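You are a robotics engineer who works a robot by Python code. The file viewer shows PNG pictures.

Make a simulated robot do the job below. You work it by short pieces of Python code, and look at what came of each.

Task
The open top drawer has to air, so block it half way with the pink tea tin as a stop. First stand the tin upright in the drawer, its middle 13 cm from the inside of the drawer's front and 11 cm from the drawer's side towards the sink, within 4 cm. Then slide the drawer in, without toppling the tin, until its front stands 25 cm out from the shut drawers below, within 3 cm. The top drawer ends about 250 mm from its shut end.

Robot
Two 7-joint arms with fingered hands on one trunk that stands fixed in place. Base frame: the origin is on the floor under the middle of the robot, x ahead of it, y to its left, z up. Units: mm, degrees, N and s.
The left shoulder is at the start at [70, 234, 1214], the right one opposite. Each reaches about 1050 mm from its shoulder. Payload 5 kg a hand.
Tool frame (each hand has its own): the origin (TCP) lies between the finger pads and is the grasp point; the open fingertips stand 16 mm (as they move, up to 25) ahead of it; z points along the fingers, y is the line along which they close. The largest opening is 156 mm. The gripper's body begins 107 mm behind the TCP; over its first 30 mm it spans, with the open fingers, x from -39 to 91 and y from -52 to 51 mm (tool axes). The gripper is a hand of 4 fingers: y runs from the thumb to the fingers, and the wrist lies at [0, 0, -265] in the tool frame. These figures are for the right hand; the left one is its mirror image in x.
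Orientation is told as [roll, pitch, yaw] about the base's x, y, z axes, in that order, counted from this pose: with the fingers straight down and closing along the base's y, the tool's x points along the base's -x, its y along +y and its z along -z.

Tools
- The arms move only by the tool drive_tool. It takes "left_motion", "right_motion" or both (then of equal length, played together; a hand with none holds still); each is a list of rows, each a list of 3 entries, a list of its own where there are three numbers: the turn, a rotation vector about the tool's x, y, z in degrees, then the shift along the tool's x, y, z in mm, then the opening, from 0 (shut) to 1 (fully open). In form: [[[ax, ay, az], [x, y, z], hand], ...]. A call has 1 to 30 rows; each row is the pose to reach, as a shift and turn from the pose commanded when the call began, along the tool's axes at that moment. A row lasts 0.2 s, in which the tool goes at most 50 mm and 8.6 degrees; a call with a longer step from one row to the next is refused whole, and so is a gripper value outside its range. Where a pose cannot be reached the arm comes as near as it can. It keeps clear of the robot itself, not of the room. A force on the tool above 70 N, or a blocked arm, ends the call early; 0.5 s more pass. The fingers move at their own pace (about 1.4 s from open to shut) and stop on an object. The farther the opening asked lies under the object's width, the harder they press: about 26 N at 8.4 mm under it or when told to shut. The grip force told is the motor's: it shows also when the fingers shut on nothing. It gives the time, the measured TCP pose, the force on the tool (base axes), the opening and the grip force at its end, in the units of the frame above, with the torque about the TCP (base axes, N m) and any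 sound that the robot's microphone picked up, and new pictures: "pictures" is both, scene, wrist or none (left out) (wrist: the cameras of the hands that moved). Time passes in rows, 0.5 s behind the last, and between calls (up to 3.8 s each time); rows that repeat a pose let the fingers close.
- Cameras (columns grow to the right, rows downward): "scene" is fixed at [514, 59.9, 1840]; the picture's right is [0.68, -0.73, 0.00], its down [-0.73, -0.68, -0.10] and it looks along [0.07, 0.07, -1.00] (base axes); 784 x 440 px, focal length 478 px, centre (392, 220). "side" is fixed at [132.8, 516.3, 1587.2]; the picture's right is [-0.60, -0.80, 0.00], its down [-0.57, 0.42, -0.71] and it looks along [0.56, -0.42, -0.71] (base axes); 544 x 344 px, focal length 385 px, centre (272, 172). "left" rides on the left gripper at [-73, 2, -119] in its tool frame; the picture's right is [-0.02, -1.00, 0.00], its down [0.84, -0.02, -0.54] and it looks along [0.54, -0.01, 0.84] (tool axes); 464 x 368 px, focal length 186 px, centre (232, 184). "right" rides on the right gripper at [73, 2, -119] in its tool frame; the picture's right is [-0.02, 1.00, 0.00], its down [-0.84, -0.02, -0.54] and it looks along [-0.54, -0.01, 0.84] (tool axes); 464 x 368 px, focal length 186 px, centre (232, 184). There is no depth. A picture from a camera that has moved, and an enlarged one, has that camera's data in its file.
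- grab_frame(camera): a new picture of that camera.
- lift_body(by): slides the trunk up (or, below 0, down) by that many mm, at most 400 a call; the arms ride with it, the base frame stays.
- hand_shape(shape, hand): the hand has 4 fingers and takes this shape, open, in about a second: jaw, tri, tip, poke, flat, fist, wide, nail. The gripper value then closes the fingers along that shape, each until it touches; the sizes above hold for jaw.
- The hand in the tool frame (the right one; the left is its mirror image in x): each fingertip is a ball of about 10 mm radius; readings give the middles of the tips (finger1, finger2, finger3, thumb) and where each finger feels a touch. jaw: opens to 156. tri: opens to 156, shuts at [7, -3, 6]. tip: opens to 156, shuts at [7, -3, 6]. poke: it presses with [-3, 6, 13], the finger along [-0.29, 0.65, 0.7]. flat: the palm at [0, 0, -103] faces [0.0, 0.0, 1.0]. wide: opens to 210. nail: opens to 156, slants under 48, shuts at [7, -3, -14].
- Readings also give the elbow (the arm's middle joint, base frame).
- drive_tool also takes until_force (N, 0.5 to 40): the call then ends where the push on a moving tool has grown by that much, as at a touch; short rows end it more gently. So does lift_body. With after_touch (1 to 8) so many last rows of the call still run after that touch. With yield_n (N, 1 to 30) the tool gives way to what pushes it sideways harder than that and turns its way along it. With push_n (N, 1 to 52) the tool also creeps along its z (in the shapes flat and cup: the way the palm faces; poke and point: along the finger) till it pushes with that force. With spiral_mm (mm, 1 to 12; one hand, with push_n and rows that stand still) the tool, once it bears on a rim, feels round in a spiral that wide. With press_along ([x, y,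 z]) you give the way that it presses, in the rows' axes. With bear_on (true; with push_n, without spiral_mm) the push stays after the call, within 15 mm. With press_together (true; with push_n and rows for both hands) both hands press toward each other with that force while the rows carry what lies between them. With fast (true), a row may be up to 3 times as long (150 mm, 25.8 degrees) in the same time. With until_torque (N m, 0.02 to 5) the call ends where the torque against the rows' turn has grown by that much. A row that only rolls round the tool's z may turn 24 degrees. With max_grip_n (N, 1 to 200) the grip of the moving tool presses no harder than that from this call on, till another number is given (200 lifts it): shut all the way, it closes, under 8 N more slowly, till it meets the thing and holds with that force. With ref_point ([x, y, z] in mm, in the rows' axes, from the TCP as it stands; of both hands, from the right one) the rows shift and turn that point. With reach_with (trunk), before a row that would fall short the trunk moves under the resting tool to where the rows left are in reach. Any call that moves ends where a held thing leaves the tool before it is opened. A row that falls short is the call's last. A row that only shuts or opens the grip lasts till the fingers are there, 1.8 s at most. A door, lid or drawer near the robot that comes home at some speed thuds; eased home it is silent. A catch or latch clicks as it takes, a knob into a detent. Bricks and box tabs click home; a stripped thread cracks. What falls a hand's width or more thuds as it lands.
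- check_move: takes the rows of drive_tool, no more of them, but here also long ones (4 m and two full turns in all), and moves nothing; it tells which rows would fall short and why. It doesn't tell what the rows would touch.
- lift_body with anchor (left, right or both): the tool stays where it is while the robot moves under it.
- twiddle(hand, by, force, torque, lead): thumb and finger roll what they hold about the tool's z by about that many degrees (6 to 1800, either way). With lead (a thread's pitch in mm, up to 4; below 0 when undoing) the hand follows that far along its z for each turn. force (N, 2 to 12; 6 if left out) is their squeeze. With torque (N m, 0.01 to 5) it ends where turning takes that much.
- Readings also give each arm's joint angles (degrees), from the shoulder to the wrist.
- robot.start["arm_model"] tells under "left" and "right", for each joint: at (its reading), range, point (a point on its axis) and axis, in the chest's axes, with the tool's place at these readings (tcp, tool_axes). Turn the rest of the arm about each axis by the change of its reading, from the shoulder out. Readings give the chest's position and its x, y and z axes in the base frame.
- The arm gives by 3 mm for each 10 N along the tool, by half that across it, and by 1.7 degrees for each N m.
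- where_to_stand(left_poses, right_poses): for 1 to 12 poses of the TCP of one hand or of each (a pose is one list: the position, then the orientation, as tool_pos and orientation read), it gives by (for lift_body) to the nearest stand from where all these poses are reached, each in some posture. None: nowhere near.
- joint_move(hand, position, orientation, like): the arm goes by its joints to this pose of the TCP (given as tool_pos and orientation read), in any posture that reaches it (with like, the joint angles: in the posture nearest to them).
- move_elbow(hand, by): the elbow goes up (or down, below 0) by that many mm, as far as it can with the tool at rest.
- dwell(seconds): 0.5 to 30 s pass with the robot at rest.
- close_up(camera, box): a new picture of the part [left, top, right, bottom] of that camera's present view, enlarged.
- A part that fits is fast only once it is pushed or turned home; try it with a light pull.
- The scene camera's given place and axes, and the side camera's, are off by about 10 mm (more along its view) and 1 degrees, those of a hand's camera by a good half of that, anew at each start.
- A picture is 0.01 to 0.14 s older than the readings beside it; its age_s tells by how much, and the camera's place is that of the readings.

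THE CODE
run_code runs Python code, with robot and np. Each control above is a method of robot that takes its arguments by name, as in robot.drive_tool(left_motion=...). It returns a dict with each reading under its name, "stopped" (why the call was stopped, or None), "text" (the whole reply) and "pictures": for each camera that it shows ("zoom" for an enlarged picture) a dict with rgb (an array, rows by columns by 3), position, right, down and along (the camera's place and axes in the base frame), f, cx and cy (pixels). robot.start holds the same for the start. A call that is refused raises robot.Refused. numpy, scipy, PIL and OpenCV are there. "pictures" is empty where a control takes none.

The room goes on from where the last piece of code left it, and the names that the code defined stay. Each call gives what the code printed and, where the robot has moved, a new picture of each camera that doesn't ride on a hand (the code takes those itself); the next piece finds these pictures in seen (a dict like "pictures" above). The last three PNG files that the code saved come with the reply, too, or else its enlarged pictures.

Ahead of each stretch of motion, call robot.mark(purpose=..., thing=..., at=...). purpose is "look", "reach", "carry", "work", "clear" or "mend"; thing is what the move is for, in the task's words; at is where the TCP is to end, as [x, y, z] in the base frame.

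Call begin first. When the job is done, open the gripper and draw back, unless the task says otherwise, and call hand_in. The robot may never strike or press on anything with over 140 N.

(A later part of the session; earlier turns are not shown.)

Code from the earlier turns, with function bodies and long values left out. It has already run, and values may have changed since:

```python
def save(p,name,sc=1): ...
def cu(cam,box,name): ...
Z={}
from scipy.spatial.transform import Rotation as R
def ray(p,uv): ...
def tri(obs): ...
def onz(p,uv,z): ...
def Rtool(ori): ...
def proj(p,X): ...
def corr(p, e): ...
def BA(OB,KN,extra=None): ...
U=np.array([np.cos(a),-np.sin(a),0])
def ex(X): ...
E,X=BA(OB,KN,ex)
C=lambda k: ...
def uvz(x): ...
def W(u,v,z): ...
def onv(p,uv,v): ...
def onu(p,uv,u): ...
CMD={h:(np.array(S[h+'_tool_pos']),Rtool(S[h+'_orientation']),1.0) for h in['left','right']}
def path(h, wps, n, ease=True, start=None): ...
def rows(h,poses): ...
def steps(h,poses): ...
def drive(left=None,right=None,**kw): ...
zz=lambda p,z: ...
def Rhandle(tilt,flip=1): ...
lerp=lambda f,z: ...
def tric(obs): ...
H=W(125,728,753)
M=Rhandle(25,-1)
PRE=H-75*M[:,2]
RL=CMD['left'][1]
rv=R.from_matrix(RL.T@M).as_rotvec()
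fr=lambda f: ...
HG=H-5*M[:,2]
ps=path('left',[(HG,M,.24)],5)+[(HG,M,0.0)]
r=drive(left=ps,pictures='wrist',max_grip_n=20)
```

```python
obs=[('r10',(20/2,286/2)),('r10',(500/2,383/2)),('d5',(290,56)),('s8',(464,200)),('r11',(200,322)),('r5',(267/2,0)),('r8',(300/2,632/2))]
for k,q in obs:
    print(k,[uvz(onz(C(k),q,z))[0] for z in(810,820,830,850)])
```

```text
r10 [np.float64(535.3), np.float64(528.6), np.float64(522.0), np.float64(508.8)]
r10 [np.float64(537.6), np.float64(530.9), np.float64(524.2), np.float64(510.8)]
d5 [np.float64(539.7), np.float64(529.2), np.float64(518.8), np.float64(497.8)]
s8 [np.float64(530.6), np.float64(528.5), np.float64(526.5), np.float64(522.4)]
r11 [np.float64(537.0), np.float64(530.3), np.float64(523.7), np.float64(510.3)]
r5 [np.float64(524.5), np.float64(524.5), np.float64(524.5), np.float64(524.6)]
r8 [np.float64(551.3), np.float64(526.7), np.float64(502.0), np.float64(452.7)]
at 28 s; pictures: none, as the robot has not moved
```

```python
HE=HG+153*U
robot.mark(purpose='work',thing='top drawer',at=HE.round(1).tolist())
ps=path('left',[(HE,M,0.0)],15)
print(steps('left',ps))
r=drive(left=ps,pictures='wrist')
save(r['pictures']['left'],'l5.png',2)
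Z['s9']=cu('scene',[330,70,520,250],'s9.png')
```

```text
(np.float64(12.5), np.float64(0.0))
t: 31.1
left_tool_pos: [706.6, 321.8, 756.1]
left_orientation: [-64.9, 0.0, 45.0]
left_force: [-3.4, 2.3, 0.5]
left_ft_torque: [0.07, -0.03, 0.04]
left_finger_gap: 7.5
left_gripper_force: 19.7
left_shape: jaw
left_fingertips: [[-21.9, 15.1, 5.2], [22.8, 14.9, 4.8], [21.6, -9.0, 4.3], [-21.7, -8.7, 5.5]]
left_touch: [[-21.8, 9.5, 4.2], [21.9, 8.6, 4.4], [21.5, -3.1, 4.2], [-21.4, -2.7, 3.7]]
left_joint angles: [67.8, 67.0, -117.0, 85.6, 39.1, 27.8, -149.5]
left_elbow: [213.8, 547.4, 1154.0]
right_tool_pos: [516.2, -49.5, 1001.1]
right_orientation: [0.1, -0.2, -30.1]
right_force: [0.0, 0.3, 0.1]
right_ft_torque: [0.01, -0.02, 0.0]
right_finger_gap: 101.8
right_gripper_force: 0.0
right_shape: jaw
right_fingertips: [[21.7, 62.9, 7.0], [-21.9, 63.0, 6.3], [-22.4, -61.6, 6.2], [21.6, -62.8, 6.1]]
right_joint angles: [83.0, 42.4, -78.1, 123.9, 89.4, -98.8, 20.9]
right_elbow: [348.2, -446.0, 1198.3]
left joints allow a turn about the tool's z of: [70.0, -330.0]
trunk travel left (down, up): [-615.0, 325.0]
chest position: [0.0, -0.4, 1229.0]
chest axes: [[1.0, 0.0, 0.0001], [0.0, 1.0, -0.0003], [-0.0001, 0.0003, 1.0]]
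s9.png (440, 784, 3) {'f': 1167.3, 'cx': 311.3, 'cy': 366.7}
at 31 s; pictures: scene, side, l5.png, s9.png
```

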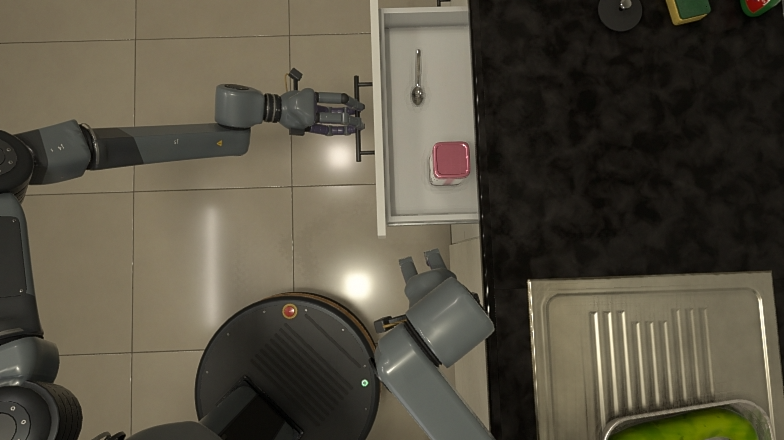

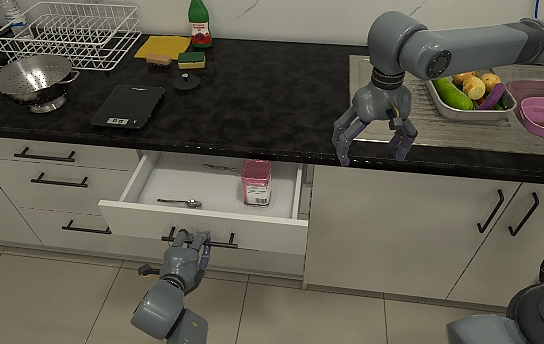

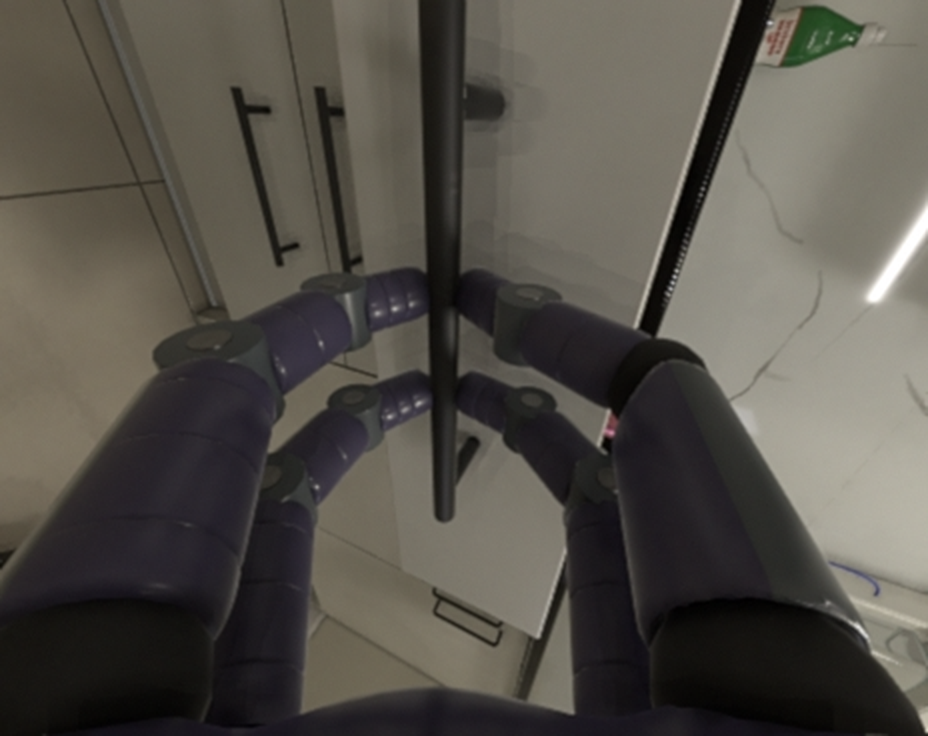

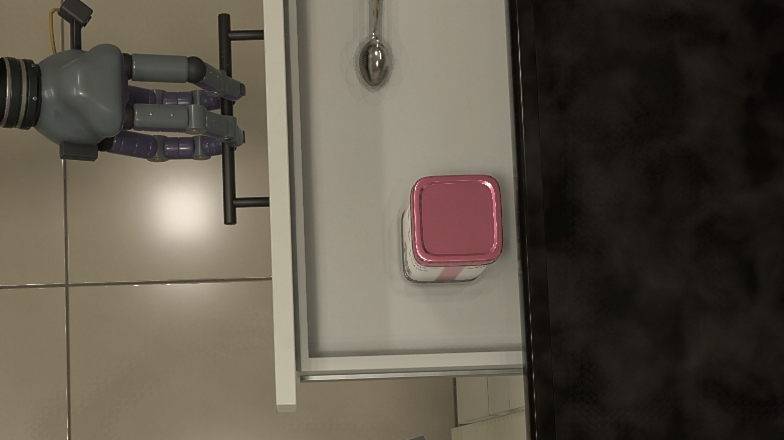

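```python
f=uvz(onz(C('s9'),(276,405),817));t=uvz(onz(C('s9'),(457,219),834));c=uvz(onz(C('s9'),(309,357),785))
print('front',f,'out',570-f[0],'tin',t,'corner',c,'tin rel',t-c)
```

```text
front [313.2 453.3 817. ] out 256.8 tin [475.  608.2 834. ] corner [343.9 497.1 785. ] tin rel [131.1 111.1  49. ]
at 31 s; pictures: none, as the robot has not moved
```

```python
END=HE-150*M[:,2]+np.array([0,0,20.])
robot.mark(purpose='clear',thing='top drawer',at=END.round(1).tolist())
a1=(HE,M,.25)
ps=[a1]+path('left',[(HE-45*M[:,2],M,.3),(END,M,.7)],8,start=a1)
print(steps('left',ps))
r=drive(left=ps,pictures='wrist')
Z['s10']=cu('scene',[330,70,520,250],'s10.png')
Z['d7']=cu('side',[80,130,330,290],'d7.png')
```

```text
(np.float64(24.7), np.float64(0.0))
t: 35.2
left_tool_pos: [613.2, 417.0, 840.1]
left_orientation: [-65.0, 0.2, 45.0]
left_force: [-0.1, 1.0, 0.4]
left_ft_torque: [-0.02, -0.01, -0.01]
left_finger_gap: 103.0
left_gripper_force: 0.0
left_shape: jaw
left_fingertips: [[-22.0, 64.3, 6.1], [22.6, 64.3, 5.8], [21.8, -63.7, 5.4], [-21.3, -63.5, 5.6]]
left_joint angles: [74.3, 89.9, -119.0, 96.5, 15.3, 34.7, -132.7]
left_elbow: [92.3, 586.8, 1205.5]
right_tool_pos: [516.4, -49.4, 1001.0]
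right_orientation: [0.1, -0.2, -30.1]
right_force: [0.5, 0.6, -0.1]
right_ft_torque: [0.0, 0.0, -0.01]
right_finger_gap: 101.8
right_gripper_force: 0.1
right_shape: jaw
right_fingertips: [[21.7, 62.9, 7.0], [-21.9, 63.0, 6.3], [-22.4, -61.6, 6.2], [21.6, -62.8, 6.1]]
right_joint angles: [83.0, 42.4, -78.1, 123.9, 89.4, -98.8, 20.9]
right_elbow: [348.2, -446.0, 1198.3]
left joints allow a turn about the tool's z of: [40.0, -300.0]
trunk travel left (down, up): [-614.0, 326.0]
chest position: [0.2, -0.6, 1229.0]
chest axes: [[1.0, 0.0, -0.0001], [0.0, 1.0, -0.0002], [0.0001, 0.0002, 1.0]]
s10.png (440, 784, 3) {'f': 1167.3, 'cx': 311.3, 'cy': 366.7}
d7.png (344, 544, 3) {'f': 827.6, 'cx': 416.0, 'cy': 90.3}
at 36 s; pictures: scene, side, s10.png, d7.png
```

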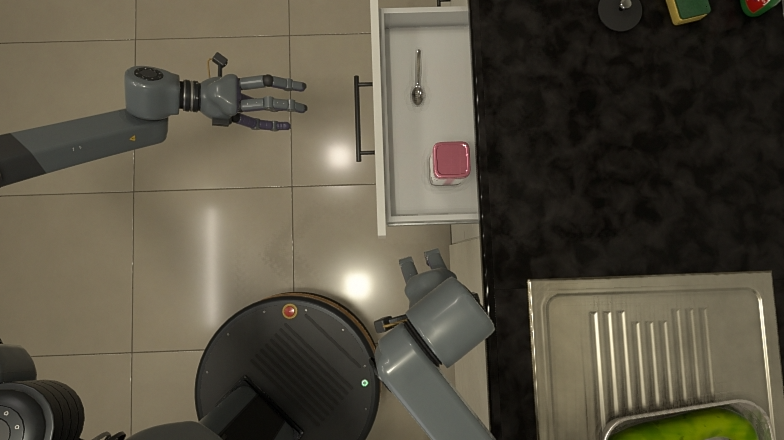

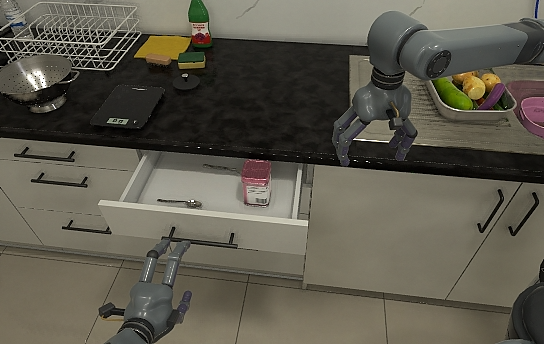

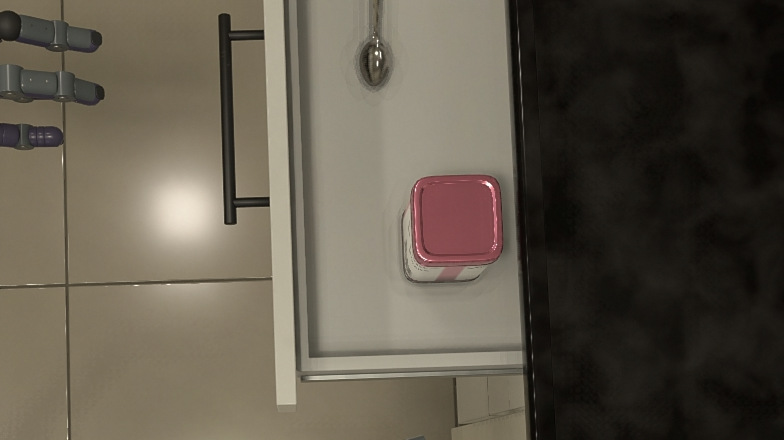

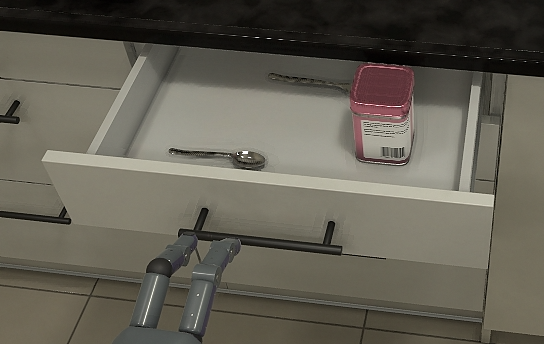

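Request:
hand_in()

```text
Handed in.
```

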